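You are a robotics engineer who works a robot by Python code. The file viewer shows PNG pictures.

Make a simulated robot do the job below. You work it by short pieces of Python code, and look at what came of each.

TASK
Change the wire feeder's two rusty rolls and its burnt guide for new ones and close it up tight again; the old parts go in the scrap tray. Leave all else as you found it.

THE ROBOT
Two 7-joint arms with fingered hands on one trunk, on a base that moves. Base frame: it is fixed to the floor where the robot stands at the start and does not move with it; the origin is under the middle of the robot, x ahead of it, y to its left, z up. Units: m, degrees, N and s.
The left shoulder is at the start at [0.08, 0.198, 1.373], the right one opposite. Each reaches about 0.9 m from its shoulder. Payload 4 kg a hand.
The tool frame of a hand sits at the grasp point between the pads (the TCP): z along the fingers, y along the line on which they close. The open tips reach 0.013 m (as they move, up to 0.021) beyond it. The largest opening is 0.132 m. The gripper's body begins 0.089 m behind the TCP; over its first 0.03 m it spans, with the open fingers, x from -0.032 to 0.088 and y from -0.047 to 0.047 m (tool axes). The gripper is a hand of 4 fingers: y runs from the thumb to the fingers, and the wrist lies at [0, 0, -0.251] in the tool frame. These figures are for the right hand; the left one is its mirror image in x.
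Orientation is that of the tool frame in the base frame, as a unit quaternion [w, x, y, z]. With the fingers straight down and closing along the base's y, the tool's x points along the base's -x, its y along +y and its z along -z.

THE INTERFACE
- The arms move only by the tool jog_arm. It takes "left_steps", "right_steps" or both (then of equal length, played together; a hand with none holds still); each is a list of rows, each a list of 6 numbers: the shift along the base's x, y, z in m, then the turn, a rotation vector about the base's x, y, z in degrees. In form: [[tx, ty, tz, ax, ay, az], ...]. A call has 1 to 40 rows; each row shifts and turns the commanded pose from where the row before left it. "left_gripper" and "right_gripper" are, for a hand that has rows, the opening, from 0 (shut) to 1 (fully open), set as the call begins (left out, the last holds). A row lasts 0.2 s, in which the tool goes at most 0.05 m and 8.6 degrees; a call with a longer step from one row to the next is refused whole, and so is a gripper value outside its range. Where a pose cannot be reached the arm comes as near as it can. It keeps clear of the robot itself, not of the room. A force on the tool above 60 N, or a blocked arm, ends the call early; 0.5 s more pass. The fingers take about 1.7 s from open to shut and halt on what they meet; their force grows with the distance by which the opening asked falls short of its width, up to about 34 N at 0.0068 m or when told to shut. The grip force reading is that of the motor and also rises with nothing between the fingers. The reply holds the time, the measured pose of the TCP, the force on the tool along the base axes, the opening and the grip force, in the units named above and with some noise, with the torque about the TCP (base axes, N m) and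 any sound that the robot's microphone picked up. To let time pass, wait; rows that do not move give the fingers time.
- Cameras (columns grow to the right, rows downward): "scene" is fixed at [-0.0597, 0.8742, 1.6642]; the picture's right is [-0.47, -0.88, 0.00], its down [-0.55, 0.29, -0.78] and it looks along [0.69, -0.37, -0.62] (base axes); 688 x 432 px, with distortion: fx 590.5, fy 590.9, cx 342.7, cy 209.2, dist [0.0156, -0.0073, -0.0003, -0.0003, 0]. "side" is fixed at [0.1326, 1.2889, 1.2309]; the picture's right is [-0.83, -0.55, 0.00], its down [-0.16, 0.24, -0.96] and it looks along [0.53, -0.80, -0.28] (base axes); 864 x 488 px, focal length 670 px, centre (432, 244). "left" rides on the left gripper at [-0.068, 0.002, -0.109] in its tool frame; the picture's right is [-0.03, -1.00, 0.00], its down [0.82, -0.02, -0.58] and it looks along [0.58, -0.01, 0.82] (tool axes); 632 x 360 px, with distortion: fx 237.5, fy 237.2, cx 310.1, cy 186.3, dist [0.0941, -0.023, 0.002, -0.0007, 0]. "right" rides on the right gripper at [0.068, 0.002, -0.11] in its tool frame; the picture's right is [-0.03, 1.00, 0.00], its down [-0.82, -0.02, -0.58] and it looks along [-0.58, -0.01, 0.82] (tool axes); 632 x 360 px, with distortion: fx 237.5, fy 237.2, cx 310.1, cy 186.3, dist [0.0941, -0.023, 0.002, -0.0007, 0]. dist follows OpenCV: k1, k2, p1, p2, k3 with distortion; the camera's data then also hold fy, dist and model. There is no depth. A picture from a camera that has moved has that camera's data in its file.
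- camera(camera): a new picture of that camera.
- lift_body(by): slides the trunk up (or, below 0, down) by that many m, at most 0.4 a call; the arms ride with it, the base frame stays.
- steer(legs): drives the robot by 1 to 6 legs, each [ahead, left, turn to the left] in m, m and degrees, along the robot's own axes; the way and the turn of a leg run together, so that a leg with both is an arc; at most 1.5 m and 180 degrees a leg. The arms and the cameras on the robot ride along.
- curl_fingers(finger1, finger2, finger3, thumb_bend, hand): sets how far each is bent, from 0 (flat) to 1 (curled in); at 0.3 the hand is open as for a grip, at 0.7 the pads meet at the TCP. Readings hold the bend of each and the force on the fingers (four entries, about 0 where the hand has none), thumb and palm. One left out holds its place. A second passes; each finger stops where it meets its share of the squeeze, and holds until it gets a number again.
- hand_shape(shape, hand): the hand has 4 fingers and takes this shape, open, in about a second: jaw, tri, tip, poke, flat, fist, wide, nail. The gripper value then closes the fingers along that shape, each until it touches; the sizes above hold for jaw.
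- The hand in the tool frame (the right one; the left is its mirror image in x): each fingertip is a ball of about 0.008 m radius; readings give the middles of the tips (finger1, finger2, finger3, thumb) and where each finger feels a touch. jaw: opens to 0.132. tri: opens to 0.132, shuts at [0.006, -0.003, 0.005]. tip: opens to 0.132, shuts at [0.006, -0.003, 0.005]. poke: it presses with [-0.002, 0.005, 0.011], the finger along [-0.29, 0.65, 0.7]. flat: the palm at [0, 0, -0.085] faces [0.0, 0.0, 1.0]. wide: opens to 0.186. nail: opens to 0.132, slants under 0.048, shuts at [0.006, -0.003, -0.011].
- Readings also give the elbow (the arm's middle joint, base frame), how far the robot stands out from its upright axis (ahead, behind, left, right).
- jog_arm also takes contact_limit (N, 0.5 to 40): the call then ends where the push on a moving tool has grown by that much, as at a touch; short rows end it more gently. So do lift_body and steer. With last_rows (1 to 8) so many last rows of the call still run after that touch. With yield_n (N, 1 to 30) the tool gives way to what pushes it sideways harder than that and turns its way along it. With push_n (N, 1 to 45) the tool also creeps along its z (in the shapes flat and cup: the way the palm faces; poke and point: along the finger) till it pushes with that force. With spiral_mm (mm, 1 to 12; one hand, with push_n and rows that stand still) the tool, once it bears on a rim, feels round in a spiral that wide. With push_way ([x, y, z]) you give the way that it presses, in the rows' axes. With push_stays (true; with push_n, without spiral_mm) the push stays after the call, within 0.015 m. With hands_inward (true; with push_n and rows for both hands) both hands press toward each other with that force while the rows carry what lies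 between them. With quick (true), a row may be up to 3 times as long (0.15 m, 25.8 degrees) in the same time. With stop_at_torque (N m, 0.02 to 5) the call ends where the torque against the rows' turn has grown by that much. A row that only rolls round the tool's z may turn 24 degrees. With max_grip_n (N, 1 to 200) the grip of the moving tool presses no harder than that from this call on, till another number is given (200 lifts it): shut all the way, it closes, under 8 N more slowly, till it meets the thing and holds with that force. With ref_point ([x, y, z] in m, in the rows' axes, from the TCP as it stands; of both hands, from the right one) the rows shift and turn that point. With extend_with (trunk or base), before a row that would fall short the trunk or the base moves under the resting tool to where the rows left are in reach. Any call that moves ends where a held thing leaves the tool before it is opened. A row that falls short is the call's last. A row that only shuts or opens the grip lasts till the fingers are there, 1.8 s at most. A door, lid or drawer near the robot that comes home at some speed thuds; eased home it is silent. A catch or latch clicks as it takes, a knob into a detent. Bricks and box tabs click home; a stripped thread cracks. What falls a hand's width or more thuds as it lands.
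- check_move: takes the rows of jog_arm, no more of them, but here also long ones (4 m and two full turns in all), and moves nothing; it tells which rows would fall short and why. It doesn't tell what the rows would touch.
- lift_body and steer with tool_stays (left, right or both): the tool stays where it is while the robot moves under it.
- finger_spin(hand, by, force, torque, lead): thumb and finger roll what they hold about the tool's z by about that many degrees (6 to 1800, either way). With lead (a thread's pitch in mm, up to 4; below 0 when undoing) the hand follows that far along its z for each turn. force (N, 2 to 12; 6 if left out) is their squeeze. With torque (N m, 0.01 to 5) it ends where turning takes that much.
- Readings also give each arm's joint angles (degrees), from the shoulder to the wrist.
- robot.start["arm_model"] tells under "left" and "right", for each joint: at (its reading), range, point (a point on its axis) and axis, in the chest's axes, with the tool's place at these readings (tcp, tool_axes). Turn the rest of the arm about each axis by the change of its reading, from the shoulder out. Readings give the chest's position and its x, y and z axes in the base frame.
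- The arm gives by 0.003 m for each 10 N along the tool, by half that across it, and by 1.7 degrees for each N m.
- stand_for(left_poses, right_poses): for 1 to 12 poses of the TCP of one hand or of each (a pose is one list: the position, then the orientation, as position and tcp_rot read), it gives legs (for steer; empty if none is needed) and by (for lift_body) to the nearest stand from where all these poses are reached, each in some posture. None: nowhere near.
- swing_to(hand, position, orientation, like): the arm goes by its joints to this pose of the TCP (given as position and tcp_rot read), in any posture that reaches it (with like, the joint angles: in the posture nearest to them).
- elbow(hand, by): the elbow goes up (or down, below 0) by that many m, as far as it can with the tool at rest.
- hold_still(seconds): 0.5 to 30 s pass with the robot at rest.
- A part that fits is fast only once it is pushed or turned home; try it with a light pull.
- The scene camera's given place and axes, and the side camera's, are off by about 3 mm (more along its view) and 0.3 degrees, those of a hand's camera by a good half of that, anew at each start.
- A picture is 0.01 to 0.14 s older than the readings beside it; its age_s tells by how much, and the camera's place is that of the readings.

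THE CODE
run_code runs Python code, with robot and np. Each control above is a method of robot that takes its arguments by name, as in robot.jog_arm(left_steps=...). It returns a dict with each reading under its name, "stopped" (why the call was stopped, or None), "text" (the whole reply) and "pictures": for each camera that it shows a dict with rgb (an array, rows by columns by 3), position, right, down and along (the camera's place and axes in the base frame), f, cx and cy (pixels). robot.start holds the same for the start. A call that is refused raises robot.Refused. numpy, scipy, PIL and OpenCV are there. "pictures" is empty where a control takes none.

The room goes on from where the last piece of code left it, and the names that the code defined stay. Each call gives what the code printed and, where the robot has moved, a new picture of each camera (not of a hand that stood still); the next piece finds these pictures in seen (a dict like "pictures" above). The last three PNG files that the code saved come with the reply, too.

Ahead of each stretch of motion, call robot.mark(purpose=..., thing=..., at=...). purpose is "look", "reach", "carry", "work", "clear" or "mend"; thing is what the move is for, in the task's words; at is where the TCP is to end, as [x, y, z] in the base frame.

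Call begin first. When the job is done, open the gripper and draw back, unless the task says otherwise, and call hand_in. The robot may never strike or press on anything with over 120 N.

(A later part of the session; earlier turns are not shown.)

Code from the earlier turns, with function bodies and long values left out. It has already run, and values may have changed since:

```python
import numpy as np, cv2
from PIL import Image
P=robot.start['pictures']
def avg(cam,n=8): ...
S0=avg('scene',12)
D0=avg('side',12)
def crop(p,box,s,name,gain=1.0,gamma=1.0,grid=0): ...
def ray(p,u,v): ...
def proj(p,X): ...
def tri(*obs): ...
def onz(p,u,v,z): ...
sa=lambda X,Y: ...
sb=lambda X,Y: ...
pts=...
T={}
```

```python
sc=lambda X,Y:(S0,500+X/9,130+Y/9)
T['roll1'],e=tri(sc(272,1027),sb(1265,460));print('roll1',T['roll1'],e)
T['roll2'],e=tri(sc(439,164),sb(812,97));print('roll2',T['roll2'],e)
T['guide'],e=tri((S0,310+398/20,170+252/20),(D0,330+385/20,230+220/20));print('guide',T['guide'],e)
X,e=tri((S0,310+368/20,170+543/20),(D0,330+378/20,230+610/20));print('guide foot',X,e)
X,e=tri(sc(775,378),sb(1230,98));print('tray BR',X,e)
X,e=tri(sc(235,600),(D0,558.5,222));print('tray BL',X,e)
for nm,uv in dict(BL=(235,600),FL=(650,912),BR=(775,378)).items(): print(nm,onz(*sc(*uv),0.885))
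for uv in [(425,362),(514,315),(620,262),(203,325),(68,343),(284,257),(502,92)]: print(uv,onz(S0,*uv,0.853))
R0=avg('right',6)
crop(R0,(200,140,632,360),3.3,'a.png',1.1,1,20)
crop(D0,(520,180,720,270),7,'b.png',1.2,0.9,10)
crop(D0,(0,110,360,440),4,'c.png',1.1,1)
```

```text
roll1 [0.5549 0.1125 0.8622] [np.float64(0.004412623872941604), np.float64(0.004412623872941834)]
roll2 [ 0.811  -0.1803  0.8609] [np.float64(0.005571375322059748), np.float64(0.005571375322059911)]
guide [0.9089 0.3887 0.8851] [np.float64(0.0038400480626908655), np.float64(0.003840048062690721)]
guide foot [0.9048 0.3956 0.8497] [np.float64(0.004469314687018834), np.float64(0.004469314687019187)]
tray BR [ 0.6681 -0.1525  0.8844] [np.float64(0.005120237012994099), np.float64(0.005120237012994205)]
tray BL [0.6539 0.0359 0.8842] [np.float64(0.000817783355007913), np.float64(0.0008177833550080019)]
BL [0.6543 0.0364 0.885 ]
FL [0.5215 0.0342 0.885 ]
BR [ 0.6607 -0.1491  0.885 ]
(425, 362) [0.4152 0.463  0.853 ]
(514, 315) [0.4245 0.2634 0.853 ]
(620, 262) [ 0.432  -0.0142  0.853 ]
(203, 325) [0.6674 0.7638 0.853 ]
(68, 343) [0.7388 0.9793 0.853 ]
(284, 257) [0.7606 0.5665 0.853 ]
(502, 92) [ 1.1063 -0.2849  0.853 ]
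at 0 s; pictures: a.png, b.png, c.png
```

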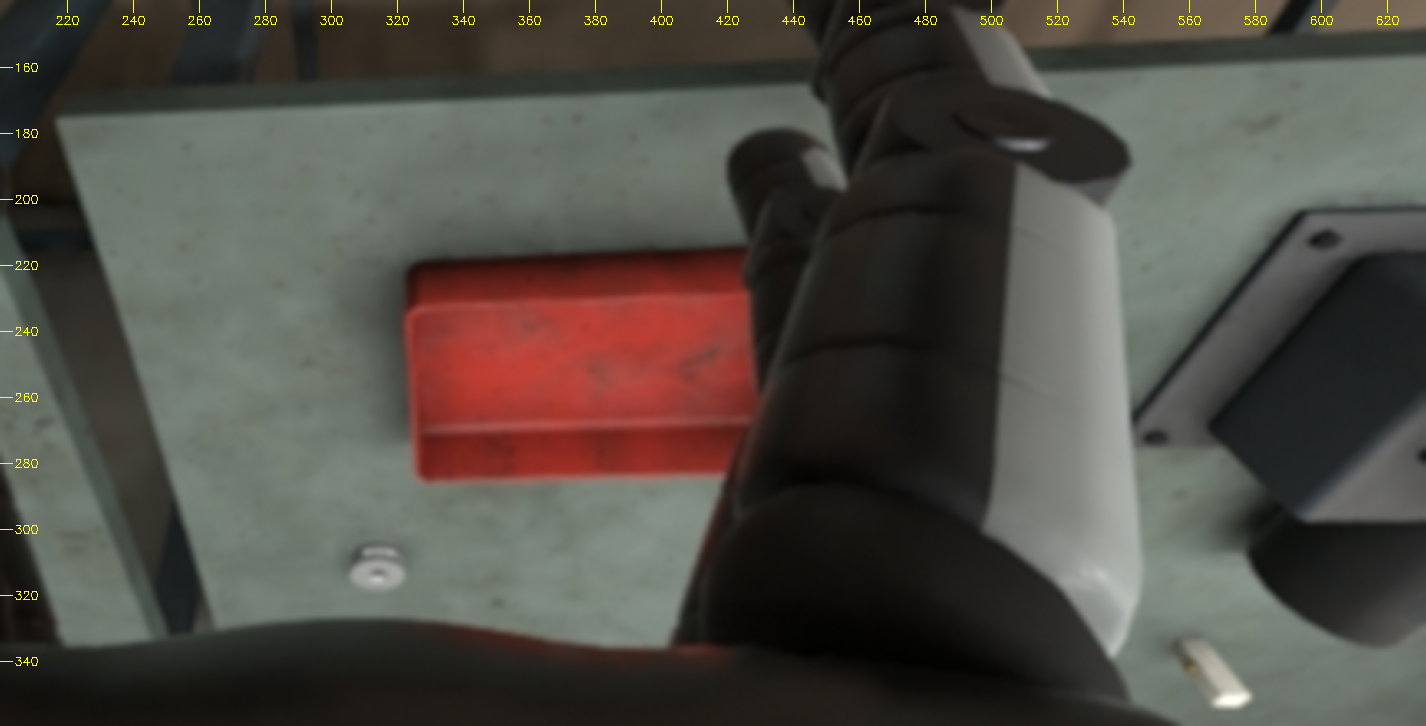

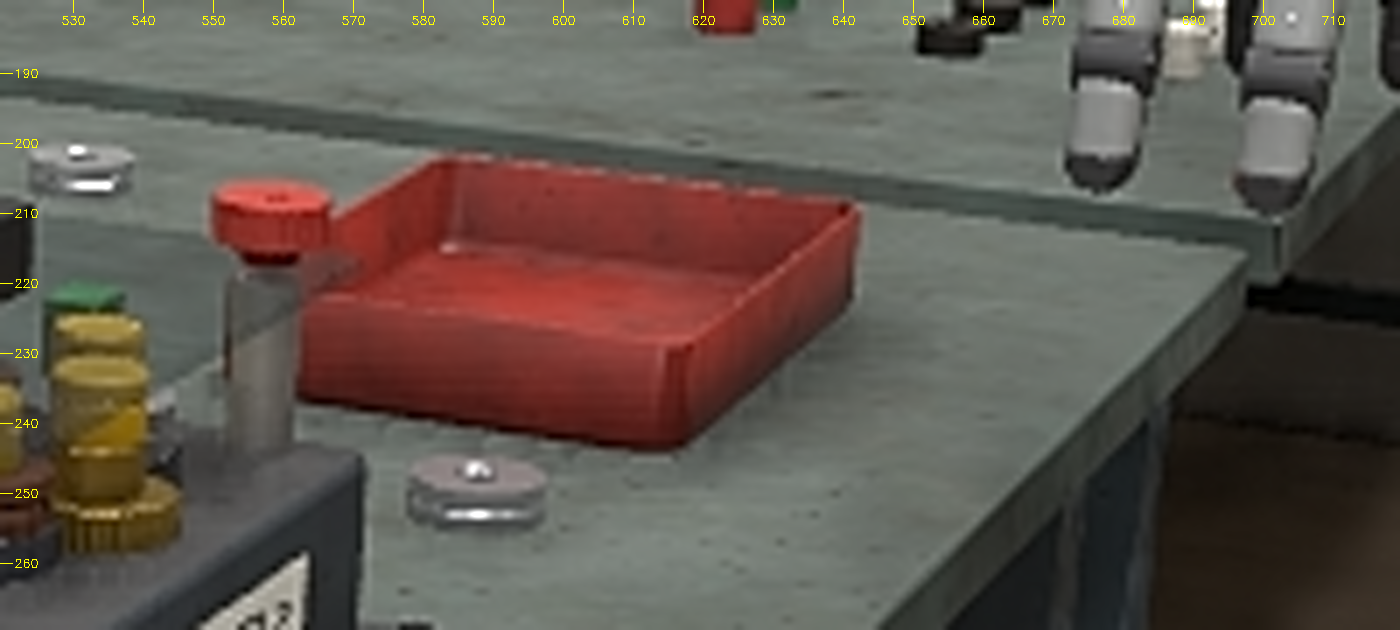

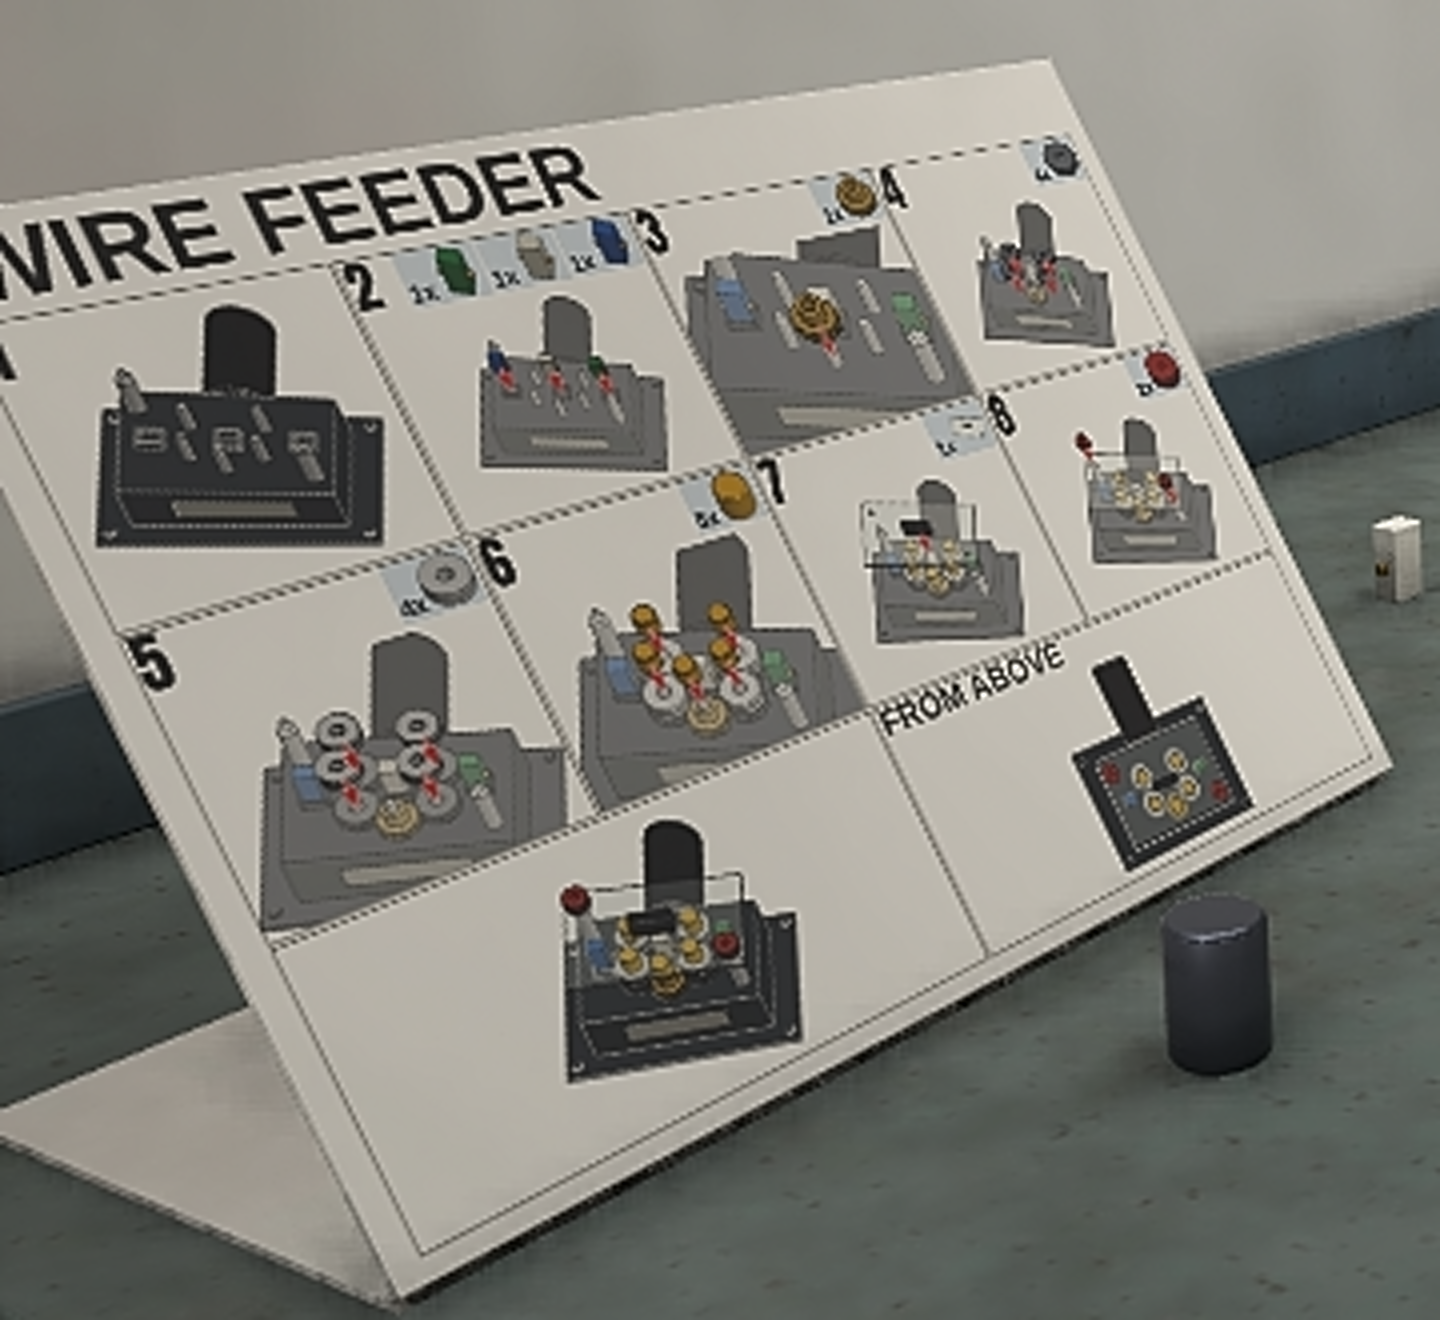

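```python
from scipy.spatial.transform import Rotation as Rot
RD=np.diag([-1.,1,-1])
def Ry(psi): return Rot.from_euler('z',psi,degrees=True).as_matrix()@RD
def quat(R):
    q=Rot.from_matrix(R).as_quat(); return [q[3],q[0],q[1],q[2]]
def q2R(q): return Rot.from_quat([q[1],q[2],q[3],q[0]]).as_matrix()
def pose(p,psi): return [float(x) for x in list(p)+quat(Ry(psi))]
Lp=[pose([0.63,0.44,0.97],180),pose([0.55,0.275,0.97],180),pose([0.59,0.358,0.94],180),pose([0.925,0.389,0.875],180),pose([0.59,0.358,1.05],90),pose([0.59,0.0,0.9],180),pose([0.55,0.62,0.87],90)]
Rp=[pose([0.825,-0.18,0.86],0),pose([0.555,0.11,0.86],0),pose([0.57,0.39,0.925],30),pose([0.61,0.32,0.925],30),pose([0.59,-0.05,0.9],0)]
print(robot.stand_for(left_poses=Lp,right_poses=Rp)['text'])
print(robot.stand_for(left_poses=Lp)['text'])
print(robot.stand_for(right_poses=Rp)['text'])
L0=P['left']
for z in (0.2,0.3): print(z,onz(L0,345,80,z),onz(L0,343,165,z),onz(L0,290,110,z),onz(L0,405,110,z))
print(onz(L0,360,340,0.85))
print('leg',onz(S0,580,425,0),onz(P['right'],259,80,0),onz(P['right'],289,80,0),onz(D0,765,258,0))
crop(L0,(220,50,480,360),3.5,'a.png',1.1,0.8,20)
crop(S0,(420,220,688,432),4.5,'b.png',1.5,0.7,20)
crop(D0,(480,200,864,488),3.5,'c.png',1.5,0.7,20)
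```

```text
legs: None
by: None
legs: None
by: None
legs: [[0.45, 0.3, 0.0]]
by: 0.0
0.2 [0.2485 0.0153 0.2   ] [-0.0941 -0.0157  0.2   ] [0.14   0.2112 0.2   ] [ 0.1483 -0.2208  0.2   ]
0.3 [0.2686 0.0292 0.3   ] [-0.0362  0.0016  0.3   ] [0.172  0.2035 0.3   ] [ 0.1795 -0.1809  0.3   ]
[-0.1811  0.0111  0.85  ]
leg [ 0.4923 -0.2575  0.    ] [ 0.4984 -0.4184  0.    ] [ 0.5007 -0.2866  0.    ] [ 0.5922 -3.0406  0.    ]
at 0 s; pictures: scene, side, a.png, b.png, c.png
```

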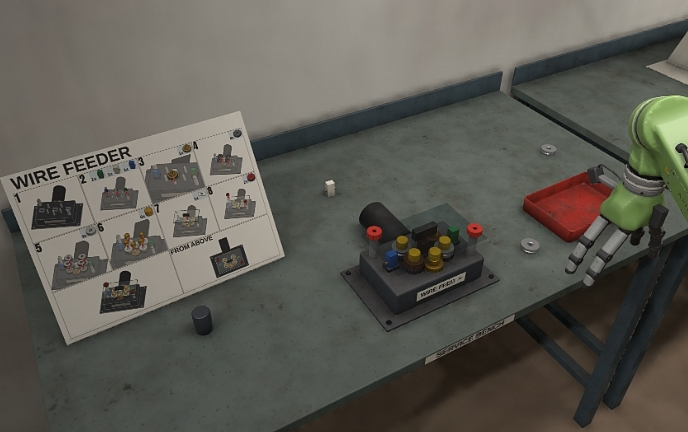

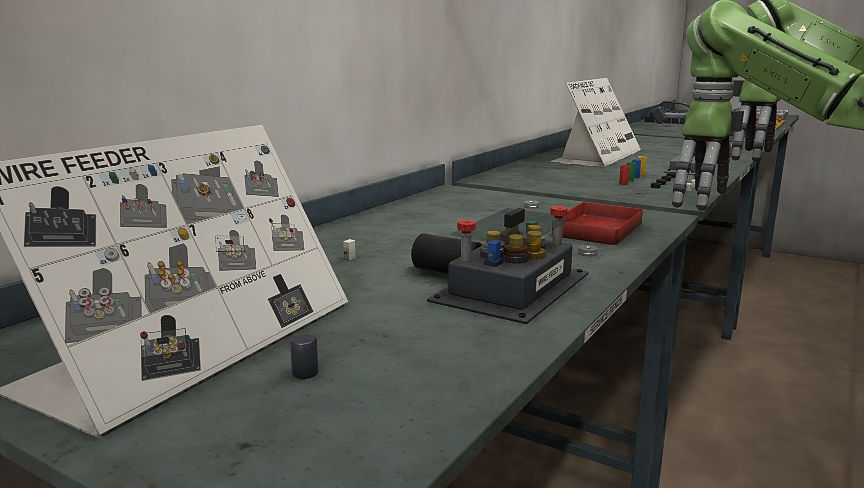

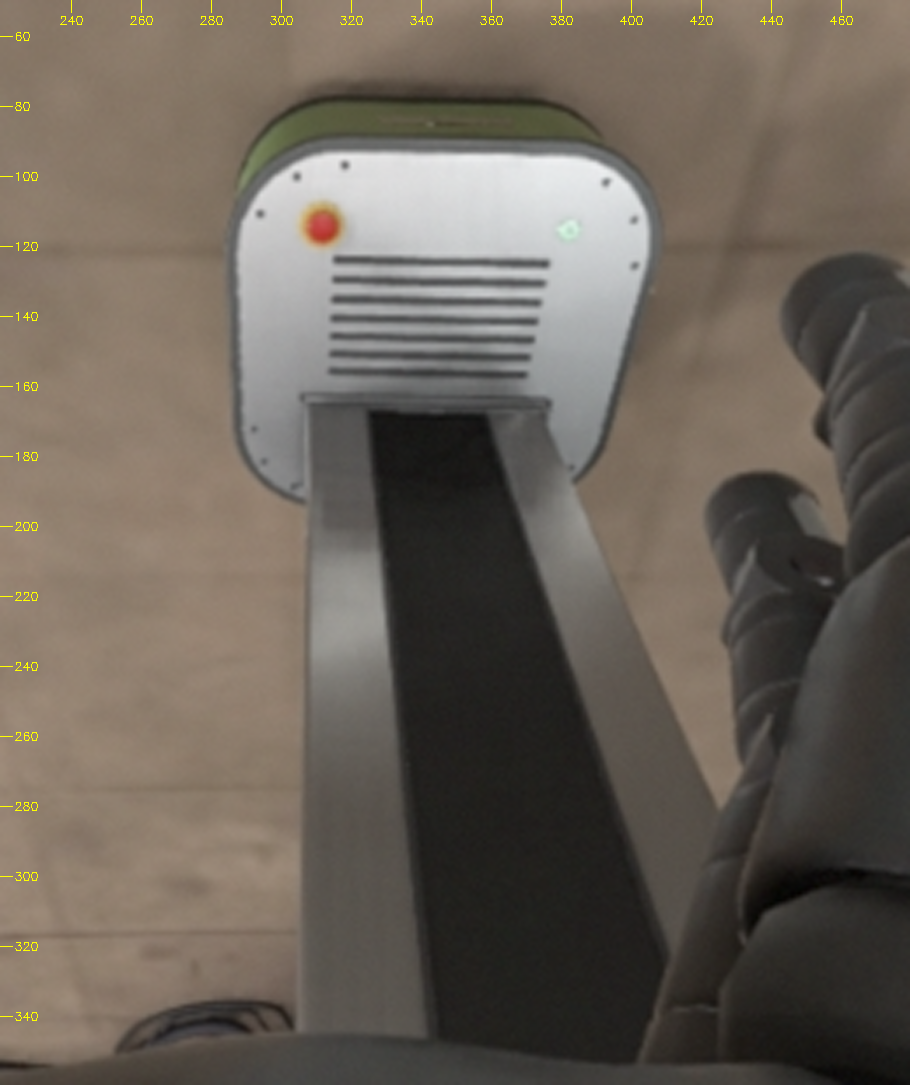

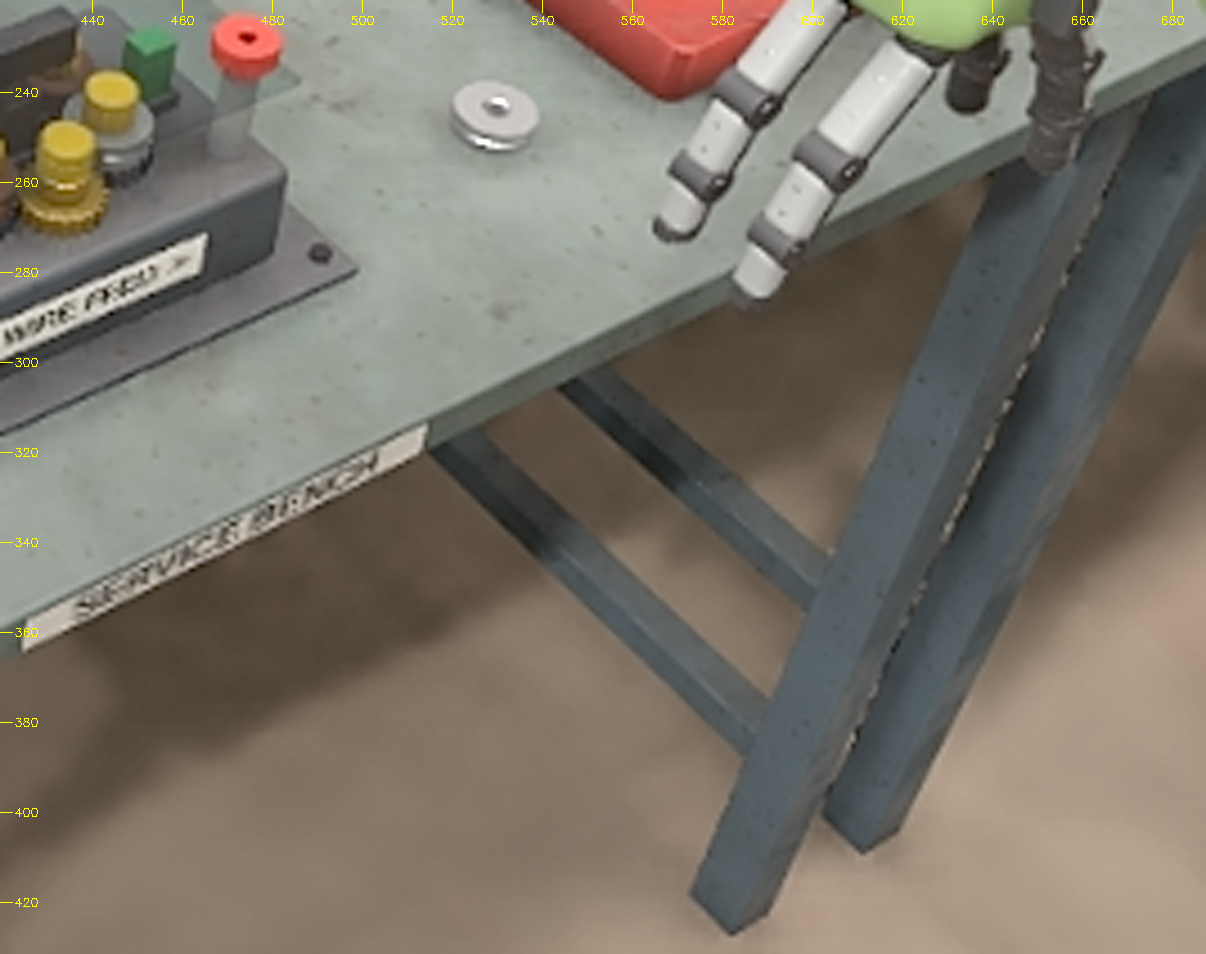

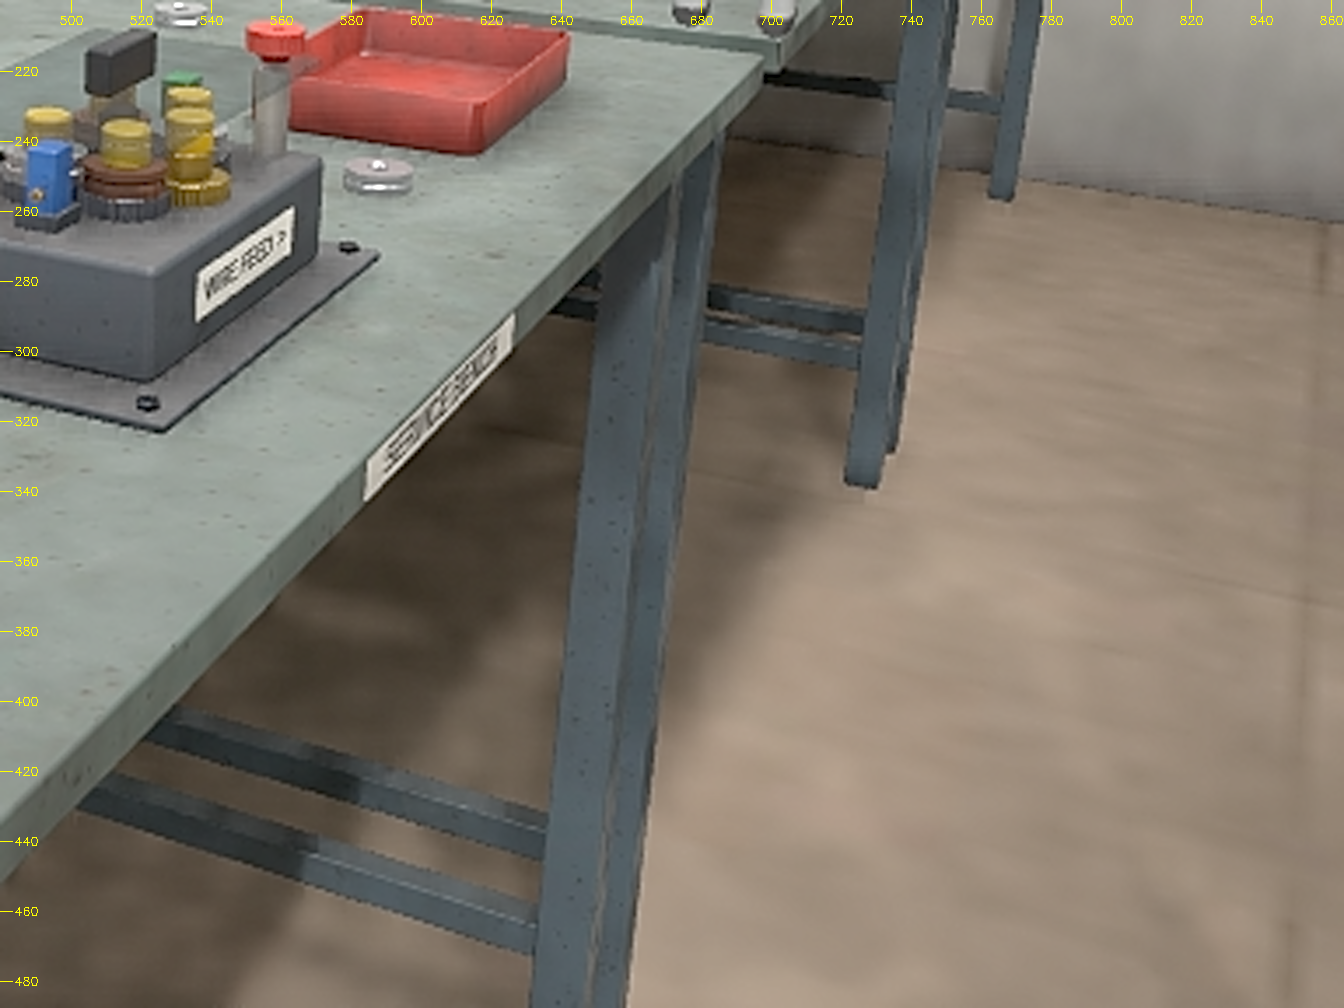

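```python
AM=robot.start['arm_model']
def fk(h,q):
    m=AM[h];R=np.eye(3);t=np.zeros(3);pts=[]
    for i in range(7):
        a=np.array(m['axis'][i]);a/=np.linalg.norm(a);p=np.array(m['point'][i])
        pts.append(R@p+t)
        Ri=Rot.from_rotvec(a*np.radians(q[i]-m['at'][i])).as_matrix()
        t=R@(p-Ri@p)+t;R=R@Ri
    return R@np.array(m['tcp'])+t,R@np.array(m['tool_axes']).T,np.array(pts)
# planar reach
m=AM['right'];p=np.array(m['point'])
def ang(v): return np.degrees(np.arctan2(v[2],np.hypot(v[0],v[1])*np.sign(v[0])))
l=[p[2]-p[1],p[3]-p[2],p[5]-p[3]];print([np.linalg.norm(x) for x in l],[ang(x) for x in l])
ln=[np.linalg.norm(x) for x in l];a0=[ang(x) for x in l]
q2,q3,q4=np.meshgrid(np.arange(-66,124,2.),np.arange(-26,95.1,2.),np.arange(2,147,2.))
A1=a0[0]+q2-m['at'][1];A2=a0[1]+q2-m['at'][1]+q3-m['at'][2];A3=a0[2]+q2-m['at'][1]+q3-m['at'][2]+q4-m['at'][3]
r=sum(L*np.cos(np.radians(A)) for L,A in zip(ln,(A1,A2,A3)));z=sum(L*np.sin(np.radians(A)) for L,A in zip(ln,(A1,A2,A3)))
ok=(A3<28)&(A3>-90)
for zz in np.arange(-0.35,0.06,0.05):
    s=ok&(abs(z-zz)<0.004)&(r>0)
    print(round(zz,2),'tcp z',round(1.373+zz-0.251,3),(r[s].min().round(3),r[s].max().round(3)) if s.any() else None)
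for nm,ps in dict(nutL=Lp[:1],nutR=Lp[1:2],mid=Lp[2:3],guide=Lp[3:4],hi=Lp[4:5],tray=Lp[5:6],park=Lp[6:]).items():
    print(nm,robot.stand_for(left_poses=ps)['text'].replace('\n',' '))
```

```text
[np.float64(0.16796648475216716), np.float64(0.17180468561712745), np.float64(0.30717939384014675)] [np.float64(-152.63770074673388), np.float64(-45.48108094024553), np.float64(20.863554223157344)]
-0.35 tcp z 0.772 (np.float64(0.0), np.float64(0.546))
-0.3 tcp z 0.822 (np.float64(0.0), np.float64(0.575))
-0.25 tcp z 0.872 (np.float64(0.009), np.float64(0.598))
-0.2 tcp z 0.922 (np.float64(0.053), np.float64(0.616))
-0.15 tcp z 0.972 (np.float64(0.079), np.float64(0.63))
-0.1 tcp z 1.022 (np.float64(0.09), np.float64(0.639))
-0.05 tcp z 1.072 (np.float64(0.336), np.float64(0.645))
-0.0 tcp z 1.122 (np.float64(0.42), np.float64(0.647))
0.05 tcp z 1.172 (np.float64(0.456), np.float64(0.645))
nutL legs: [[0.15, 0.0, 0.0]] by: 0.0
nutR legs: [] by: 0.0
mid legs: [[0.075, 0.0, 0.0]] by: 0.0
guide legs: [[0.375, 0.075, 0.0]] by: -0.1
hi legs: [[0.075, 0.0, 0.0]] by: 0.0
tray legs: [[0.075, -0.075, 0.0]] by: 0.0
park legs: [[0.15, 0.15, 0.0]] by: 0.0
at 0 s; pictures: scene, side
```

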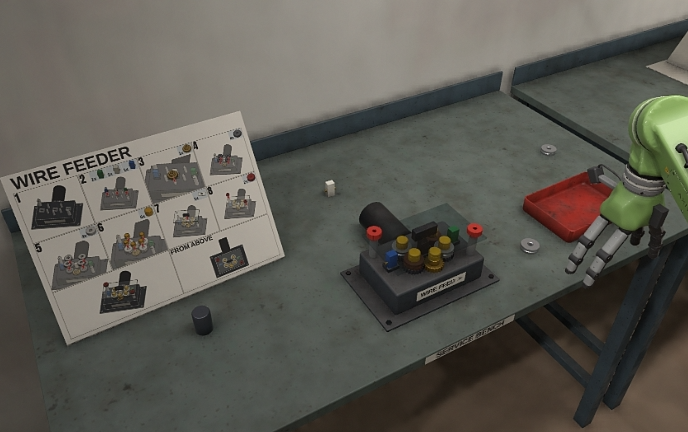

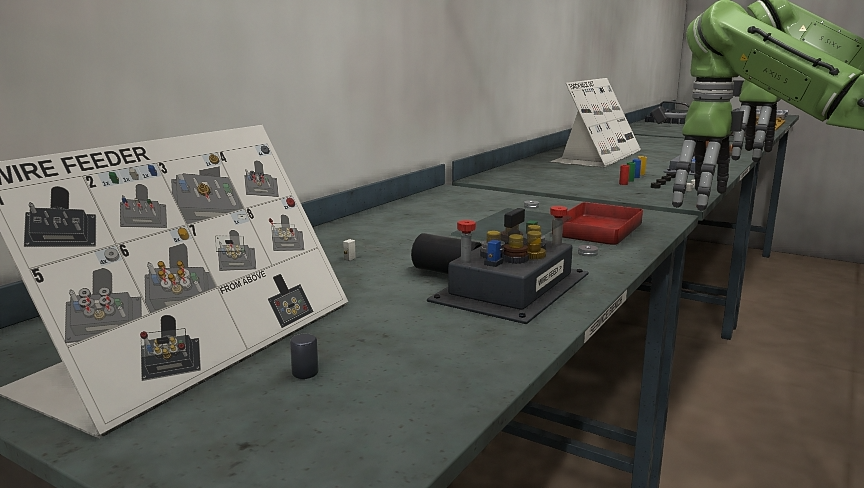

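```python
robot.mark(purpose='reach',thing="the cover's left red nut",at=[0.648,0.44,0.972])
r=robot.hand_shape(shape='tip',hand='left');print(r['text'])
```

```text
time: 0.9
left_position: [0.3634, 0.1393, 0.999]
left_tcp_rot: [-0.001, -0.001, 1.0, 0.0]
left_ft_force: [0.3, -0.1, 0.1]
left_ft_torque: [0.0, 0.01, 0.04]
left_grip_width: 0.1319
left_finger_force: 0.0
left_shape: tip
left_bend: [0.3, 0.3, 0.3, 0.3]
left_finger forces: [0.0, 0.1, 0.0, 0.1, 0.0, 0.1]
left_fingertips: [[-0.0176, 0.0738, 0.0057], [0.0182, 0.0737, 0.005], [0.0182, -0.0736, 0.0047], [-0.0176, -0.0742, 0.0045]]
left_joint angles: [-11.7, -50.6, 86.1, 80.1, 113.3, 155.7, -145.0]
left_elbow: [0.077, 0.1972, 1.1501]
right_position: [0.3389, -0.1893, 1.0308]
right_tcp_rot: [-0.001, -0.001, 1.0, 0.0]
right_ft_force: [0.2, 0.1, -1.5]
right_ft_torque: [0.0, 0.0, 0.02]
right_grip_width: 0.1318
right_finger_force: 0.1
right_shape: jaw
right_bend: [0.3, 0.3, 0.3, 0.3]
right_finger forces: [0.0, 0.0, 0.0, 0.0, 0.0, 0.0]
right_fingertips: [[0.0179, 0.0736, 0.0052], [-0.0177, 0.0744, 0.0057], [-0.0187, -0.0739, 0.0057], [0.0177, -0.0743, 0.0052]]
right_joint angles: [-1.9, -62.6, 95.0, 85.2, 107.7, 161.9, 19.6]
right_elbow: [0.0528, -0.2005, 1.1722]
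trunk travel left (down, up): [-0.783, 0.057]
robot x, y, heading: [-0.0012, 0.0049, -0.1]
stands out: [0.457, 0.275, 0.287, 0.275]
chest position: [0.0004, -0.0004, 1.3733]
chest axes: [[1.0, 0.0, -0.0007], [0.0, 1.0, 0.0001], [0.0007, -0.0001, 1.0]]
at 1 s; pictures: scene, side
```

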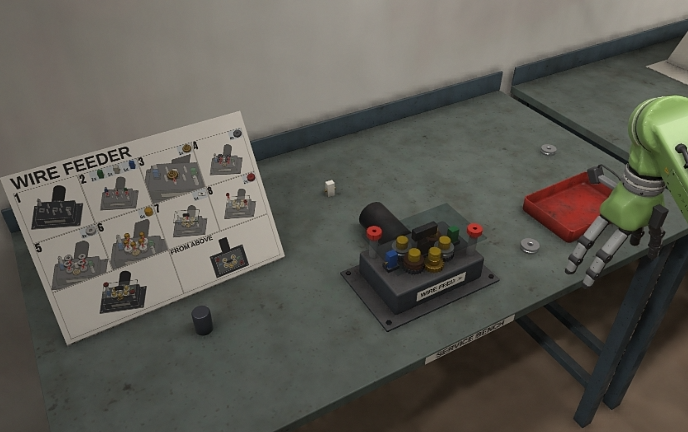

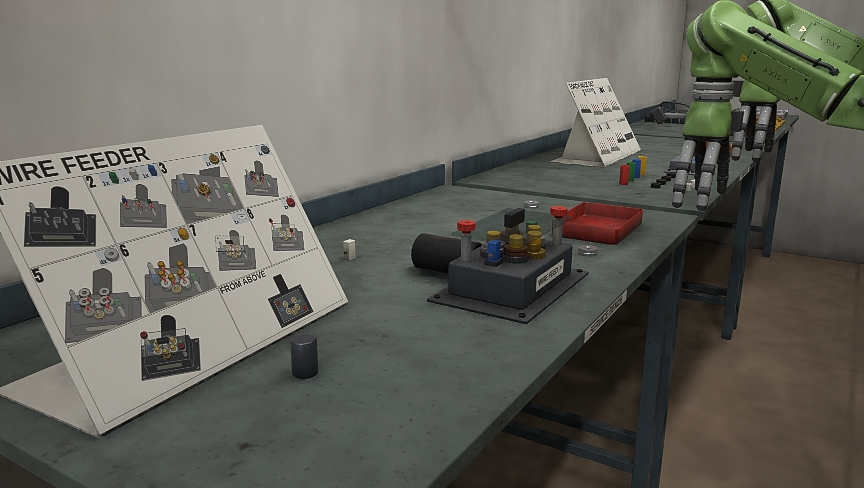

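```python
ST=dict(r)
LOG=[]
def upd(r):
    global ST
    ST=dict(r);LOG.append({k:v for k,v in r.items() if k!='pictures'});return r
def cur(h): return np.array(ST[h+'_position']),q2R(ST[h+'_tcp_rot'])
def yaw(R): return np.degrees(np.arctan2(-R[0,1],R[1,1]))
def brief(r,h):
    p=np.array(r[h+'_position']);R=q2R(r[h+'_tcp_rot'])
    print(h,'t',r['time'],'p',p,'yaw %.1f'%(yaw(R)%360),'z',R[:,2].round(3),'F',r[h+'_ft_force'],'T',r[h+'_ft_torque'],'w',r[h+'_grip_width'],'gf',r[h+'_finger_force'],'stop',r['stopped'])
    print('   ff',r[h+'_finger forces'],'tips',r[h+'_fingertips'],'J',r[h+'_joint angles'])
    known=('time','left_','right_','trunk','robot x','stands','chest')
    for l in r['text'].split('\n'):
        if not l.startswith(known) or 'touch' in l or 'mean' in l: print('   >',l)
def plan(h,wps,R1=None,dpsi=None,v=0.04,w=8.0,rr=0.02,turn=(0,1),n=None,start=None):
    """rows through way points (corners rounded), eased; turn = share of the path over which the hand turns"""
    p0,R0=cur(h) if start is None else start
    P_=[p0]+[np.array(x,float) for x in wps];pts=[P_[0]]
    for i in range(1,len(P_)-1):
        a,b,c=P_[i-1:i+2];la,lc=np.linalg.norm(a-b),np.linalg.norm(c-b)
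        d=min(rr,la/2,lc/2);A=b+(a-b)/la*d;C=b+(c-b)/lc*d
        for t in np.linspace(0,1,9): pts.append((1-t)**2*A+2*t*(1-t)*b+t*t*C)
    pts.append(P_[-1]);pts=np.array(pts)
    s=np.r_[0,np.cumsum(np.linalg.norm(np.diff(pts,axis=0),axis=1)+1e-9)];L=s[-1]
    if R1 is None: R1=R0
    if dpsi is None:
        dpsi=(yaw(R1)-yaw(R0)+180)%360-180
    else:
        dpsi=dpsi+((yaw(R1)-yaw(R0)-dpsi+180)%360-180)
    res=Rot.from_matrix(R1@(Rot.from_euler('z',dpsi,degrees=True).as_matrix()@R0).T).as_rotvec()
    def build(N):
        t=np.arange(N)+.5;k=min(2.5,N/2);sp=np.minimum(1,np.minimum(t,N-t)/k);u=np.r_[0,np.cumsum(sp)];u/=u[-1]
        X=np.stack([np.interp(u*L,s,pts[:,j]) for j in range(3)],1)
        f=np.clip((u-turn[0])/(turn[1]-turn[0]),0,1)
        Rs=[Rot.from_rotvec(res*x)*Rot.from_euler('z',dpsi*x,degrees=True) for x in f]
        return np.array([list(X[i+1]-X[i])+list((Rs[i+1]*Rs[i].inv()).as_rotvec(degrees=True)) for i in range(N)])
    N=n or 1
    while True:
        rows=build(N)
        if np.linalg.norm(rows[:,:3],axis=1).max()<=v and np.linalg.norm(rows[:,3:],axis=1).max()<=w: return rows.tolist()
        N+=1
def jog(h,rows,g=None,show=True,**kw):
    a={h+'_steps':rows}
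    if g is not None: a[h+'_gripper']=float(g)
    r=upd(robot.jog_arm(**a,**kw))
    if show: brief(r,h)
    return r
def chk(h,rows):
    t=robot.check_move(**{h+'_steps':rows})['text'];print(len(rows),'rows:',t[:600]);return t
rows=plan('left',[[0.37,0.30,1.03]],Ry(180),dpsi=180,w=8.5)
chk('left',rows)
```

```text
24 rows: left hand would fall short: row 14, 15, 16, 17, 18, 19, 20, 21, 22, 23 (row 14: the arm would meet the robot's body; short by 0.005 m and 5.0 degrees; the last pose is in reach with the trunk moved by 0.05 m; with extend_with the robot looks for a place from which the rows are in reach)
left fingertips at the last pose, as now bent (base frame): [[0.35, 0.225, 1.025], [0.386, 0.225, 1.025], [0.387, 0.373, 1.025], [0.351, 0.373, 1.025]]
at 1 s; pictures: scene, side
```

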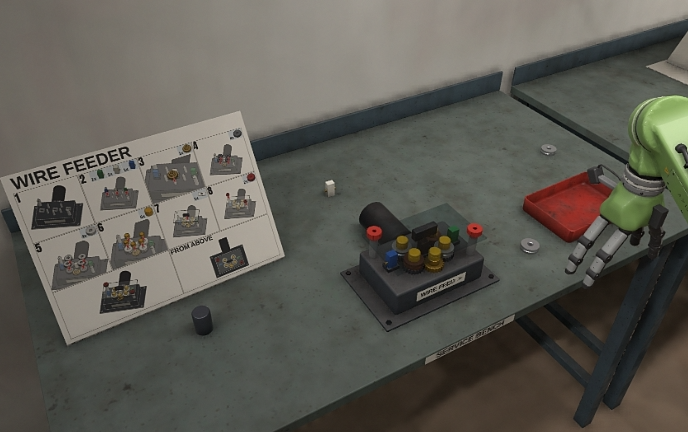

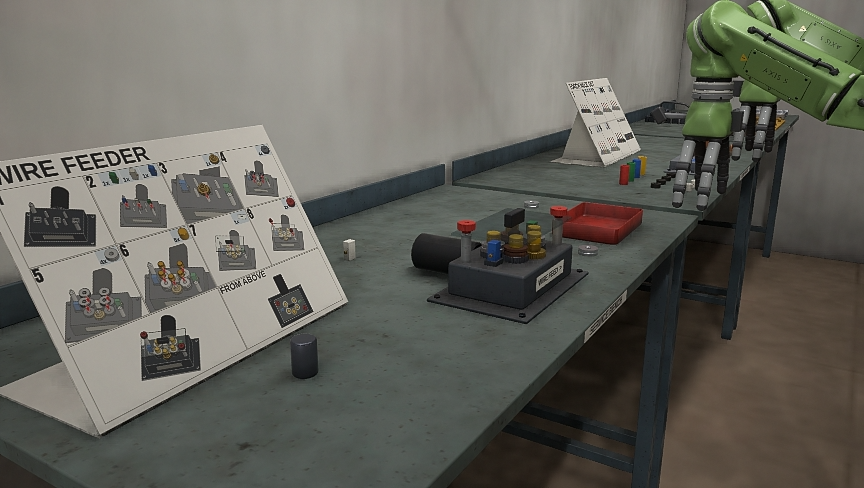

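```python
import time
def ok(h,p,psi,dpsi=None):
    p0,R0=cur(h)
    d=psi-yaw(R0)
    rows=[[0.0,0,-0.03,0,0,0]]
    q=np.array(p)-p0-[0,0,-0.03]
    rows+=[[q[0],q[1],min(q[2],0),0,0,d],[0,0,max(q[2],0),0,0,0]]
    t=robot.check_move(**{h+'_steps':rows})['text']
    return t
t0=time.time()
for z in (0.97,1.02,1.06):
    print('z',z)
    for x in (0.30,0.35,0.40,0.45,0.5):
        s=''
        for y in (-0.1,0.05,0.15,0.25,0.35,0.45,0.55):
            t=ok('left',[x,y,z],180)
            s+=' '+('X' if 'fall short' in t and 'would fall' in t else '.')
        print(x,s)
print(time.time()-t0,t)
```

```text
z 0.97
0.3  . . . X X X X
0.35  . . . X X X X
0.4  . . . . . . .
0.45  . . . . . . .
0.5  . . . . . . .
z 1.02
0.3  . . . X X X X
0.35  X . . X X X X
0.4  . . . X . . .
0.45  . . . . . . .
0.5  . . . . . . .
z 1.06
0.3  X X X X X X X
0.35  X X X X X X X
0.4  . X X X X . .
0.45  . . X X . . .
0.5  . . . . . . .
50.42969560623169 every row is in reach
left fingertips at the last pose, as now bent (base frame): [[0.48, 0.476, 1.055], [0.516, 0.476, 1.055], [0.517, 0.624, 1.055], [0.481, 0.624, 1.055]]
at 1 s; pictures: scene, side
```

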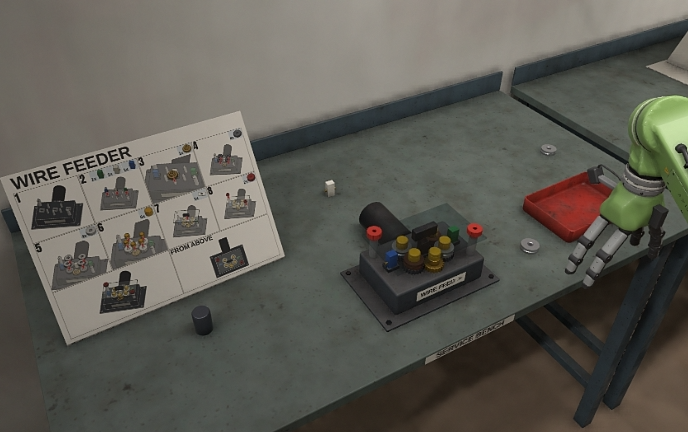

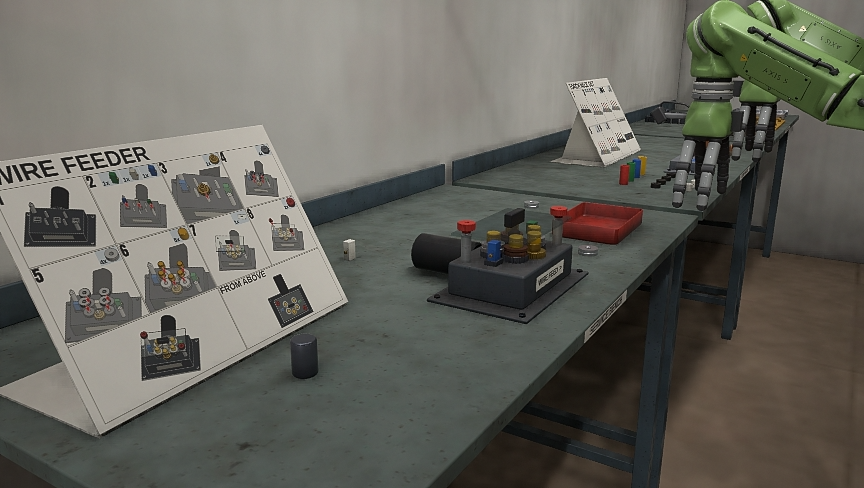

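```python
rows=plan('left',[[0.46,0.28,1.035]],Ry(180),dpsi=180,w=8.5)
t=chk('left',rows)
if 'every row' in t:
    r=jog('left',rows,g=0.36)
    LV=[avg('left',6)]
    crop(LV[0],(0,0,632,360),2.2,'a.png',1.2,0.85,20)
```

```text
24 rows: every row is in reach
left fingertips at the last pose, as now bent (base frame): [[0.441, 0.205, 1.031], [0.477, 0.205, 1.031], [0.477, 0.353, 1.031], [0.441, 0.353, 1.031]]
left t 6.9 p [0.4594 0.2784 1.0352] yaw 180.0 z [-0.004 -0.004 -1.   ] F [0.6, 0.5, 0.0] T [-0.02, -0.01, 0.05] w 0.0466 gf 0.0 stop None
   ff [0.0, 0.0, 0.0, 0.0, 0.1, 0.1] tips [[-0.0179, 0.0308, 0.0046], [0.018, 0.0312, 0.0055], [0.0181, -0.0316, 0.0053], [-0.0175, -0.0316, 0.0053]] J [12.2, -22.3, 84.2, 56.3, 104.9, 165.0, 2.5]
   > left joints allow a turn about the tool's z of: [180.0, -160.0]
at 7 s; pictures: scene, left, side, a.png
```

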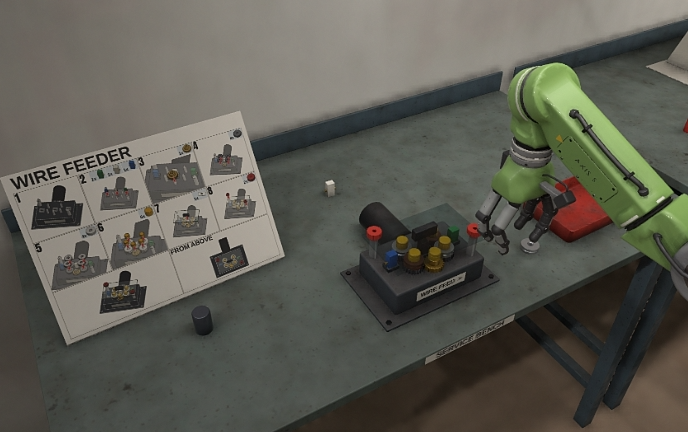

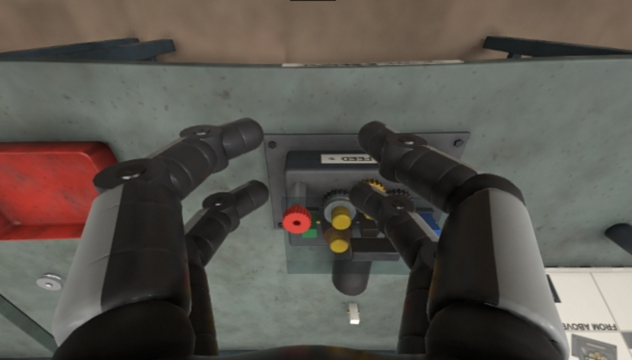

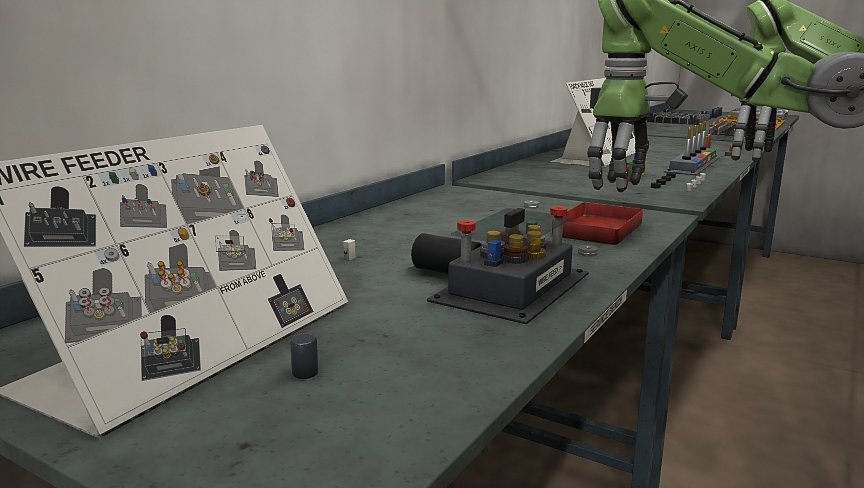

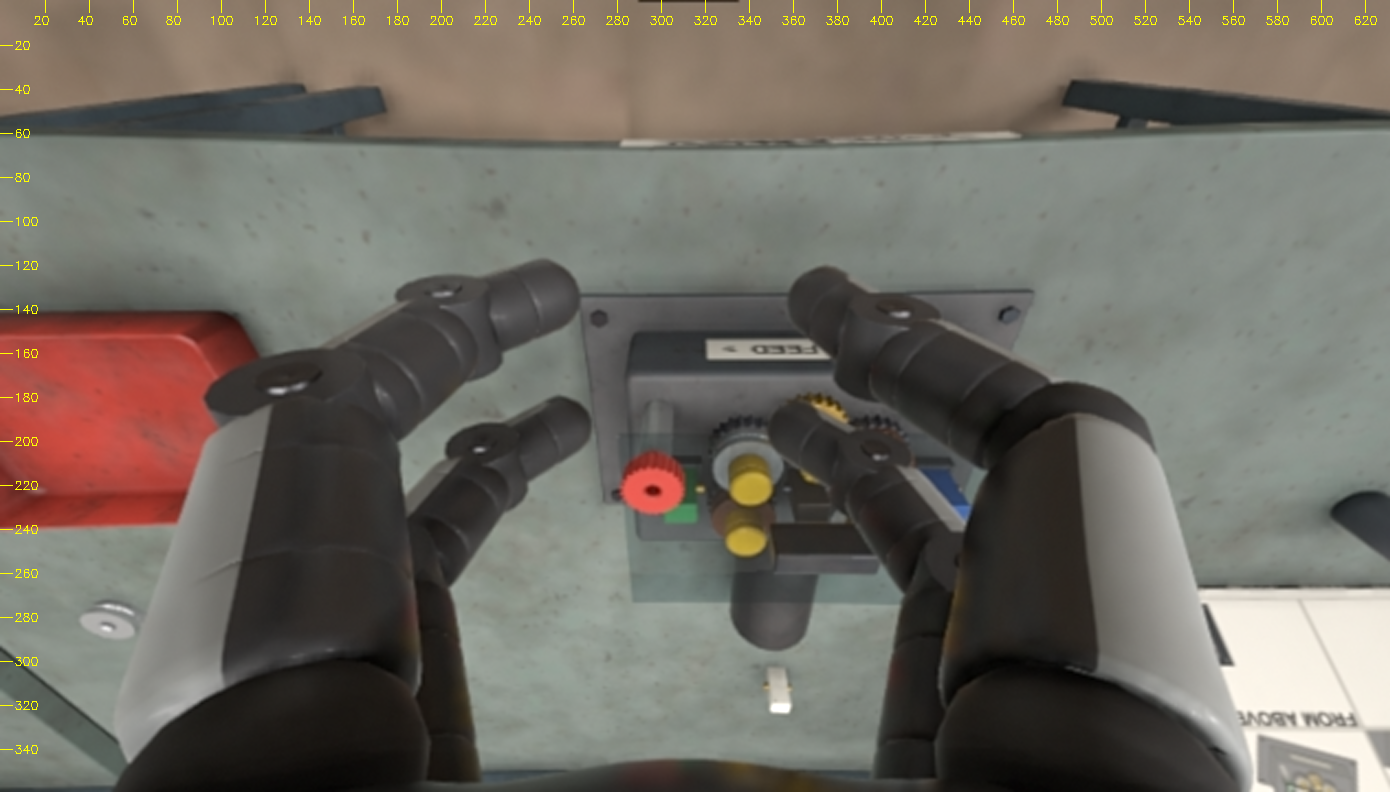

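```python
def snap(h,n=6):
    q=avg(h,n);q['tcp']=cur(h);q['tips']=np.array(ST[h+'_fingertips']);q['h']=h;return q
LV[0]['tcp']=cur('left');LV[0]['tips']=np.array(ST['left_fingertips'])
S1=avg('scene',6);D1=avg('side',6);S1['tcp']=D1['tcp']=cur('left')
print(ST['left_bend'])
r=upd(robot.steer(legs=[[0.16,0.14,0]]));brief(r,'left');brief(r,'right');print(r['robot x, y, heading'],r['chest position'])
LV.append(snap('left'))
crop(LV[1],(0,0,632,360),2.2,'a.png',1.2,0.85,20)
```

```text
[0.56, 0.56, 0.56, 0.56]
left t 9.2 p [0.6198 0.4203 1.0351] yaw 180.0 z [-0.006 -0.006 -1.   ] F [-0.7, 0.3, -0.9] T [0.0, 0.0, 0.0] w 0.0466 gf 0.1 stop None
   ff [0.0, 0.0, 0.1, 0.1, 0.0, 0.1] tips [[-0.0179, 0.0308, 0.0046], [0.018, 0.0312, 0.0055], [0.0181, -0.0316, 0.0053], [-0.0175, -0.0316, 0.0053]] J [12.3, -22.4, 84.3, 56.2, 104.9, 165.0, 2.4]
right t 9.2 p [ 0.5    -0.0476  1.0315] yaw 0.1 z [-0.002 -0.002 -1.   ] F [-0.6, 0.0, 0.1] T [-0.01, 0.0, 0.01] w 0.1318 gf 0.2 stop None
   ff [0.0, 0.0, 0.1, 0.0, 0.0, 0.0] tips [[0.0179, 0.0736, 0.0052], [-0.0177, 0.0744, 0.0057], [-0.0187, -0.0739, 0.0057], [0.0177, -0.0743, 0.0052]] J [-1.8, -61.8, 93.2, 86.0, 108.2, 161.3, 20.1]
[0.1591, 0.1394, -0.1] [0.163, 0.1411, 1.3787]
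at 9 s; pictures: scene, right, left, side, a.png
```

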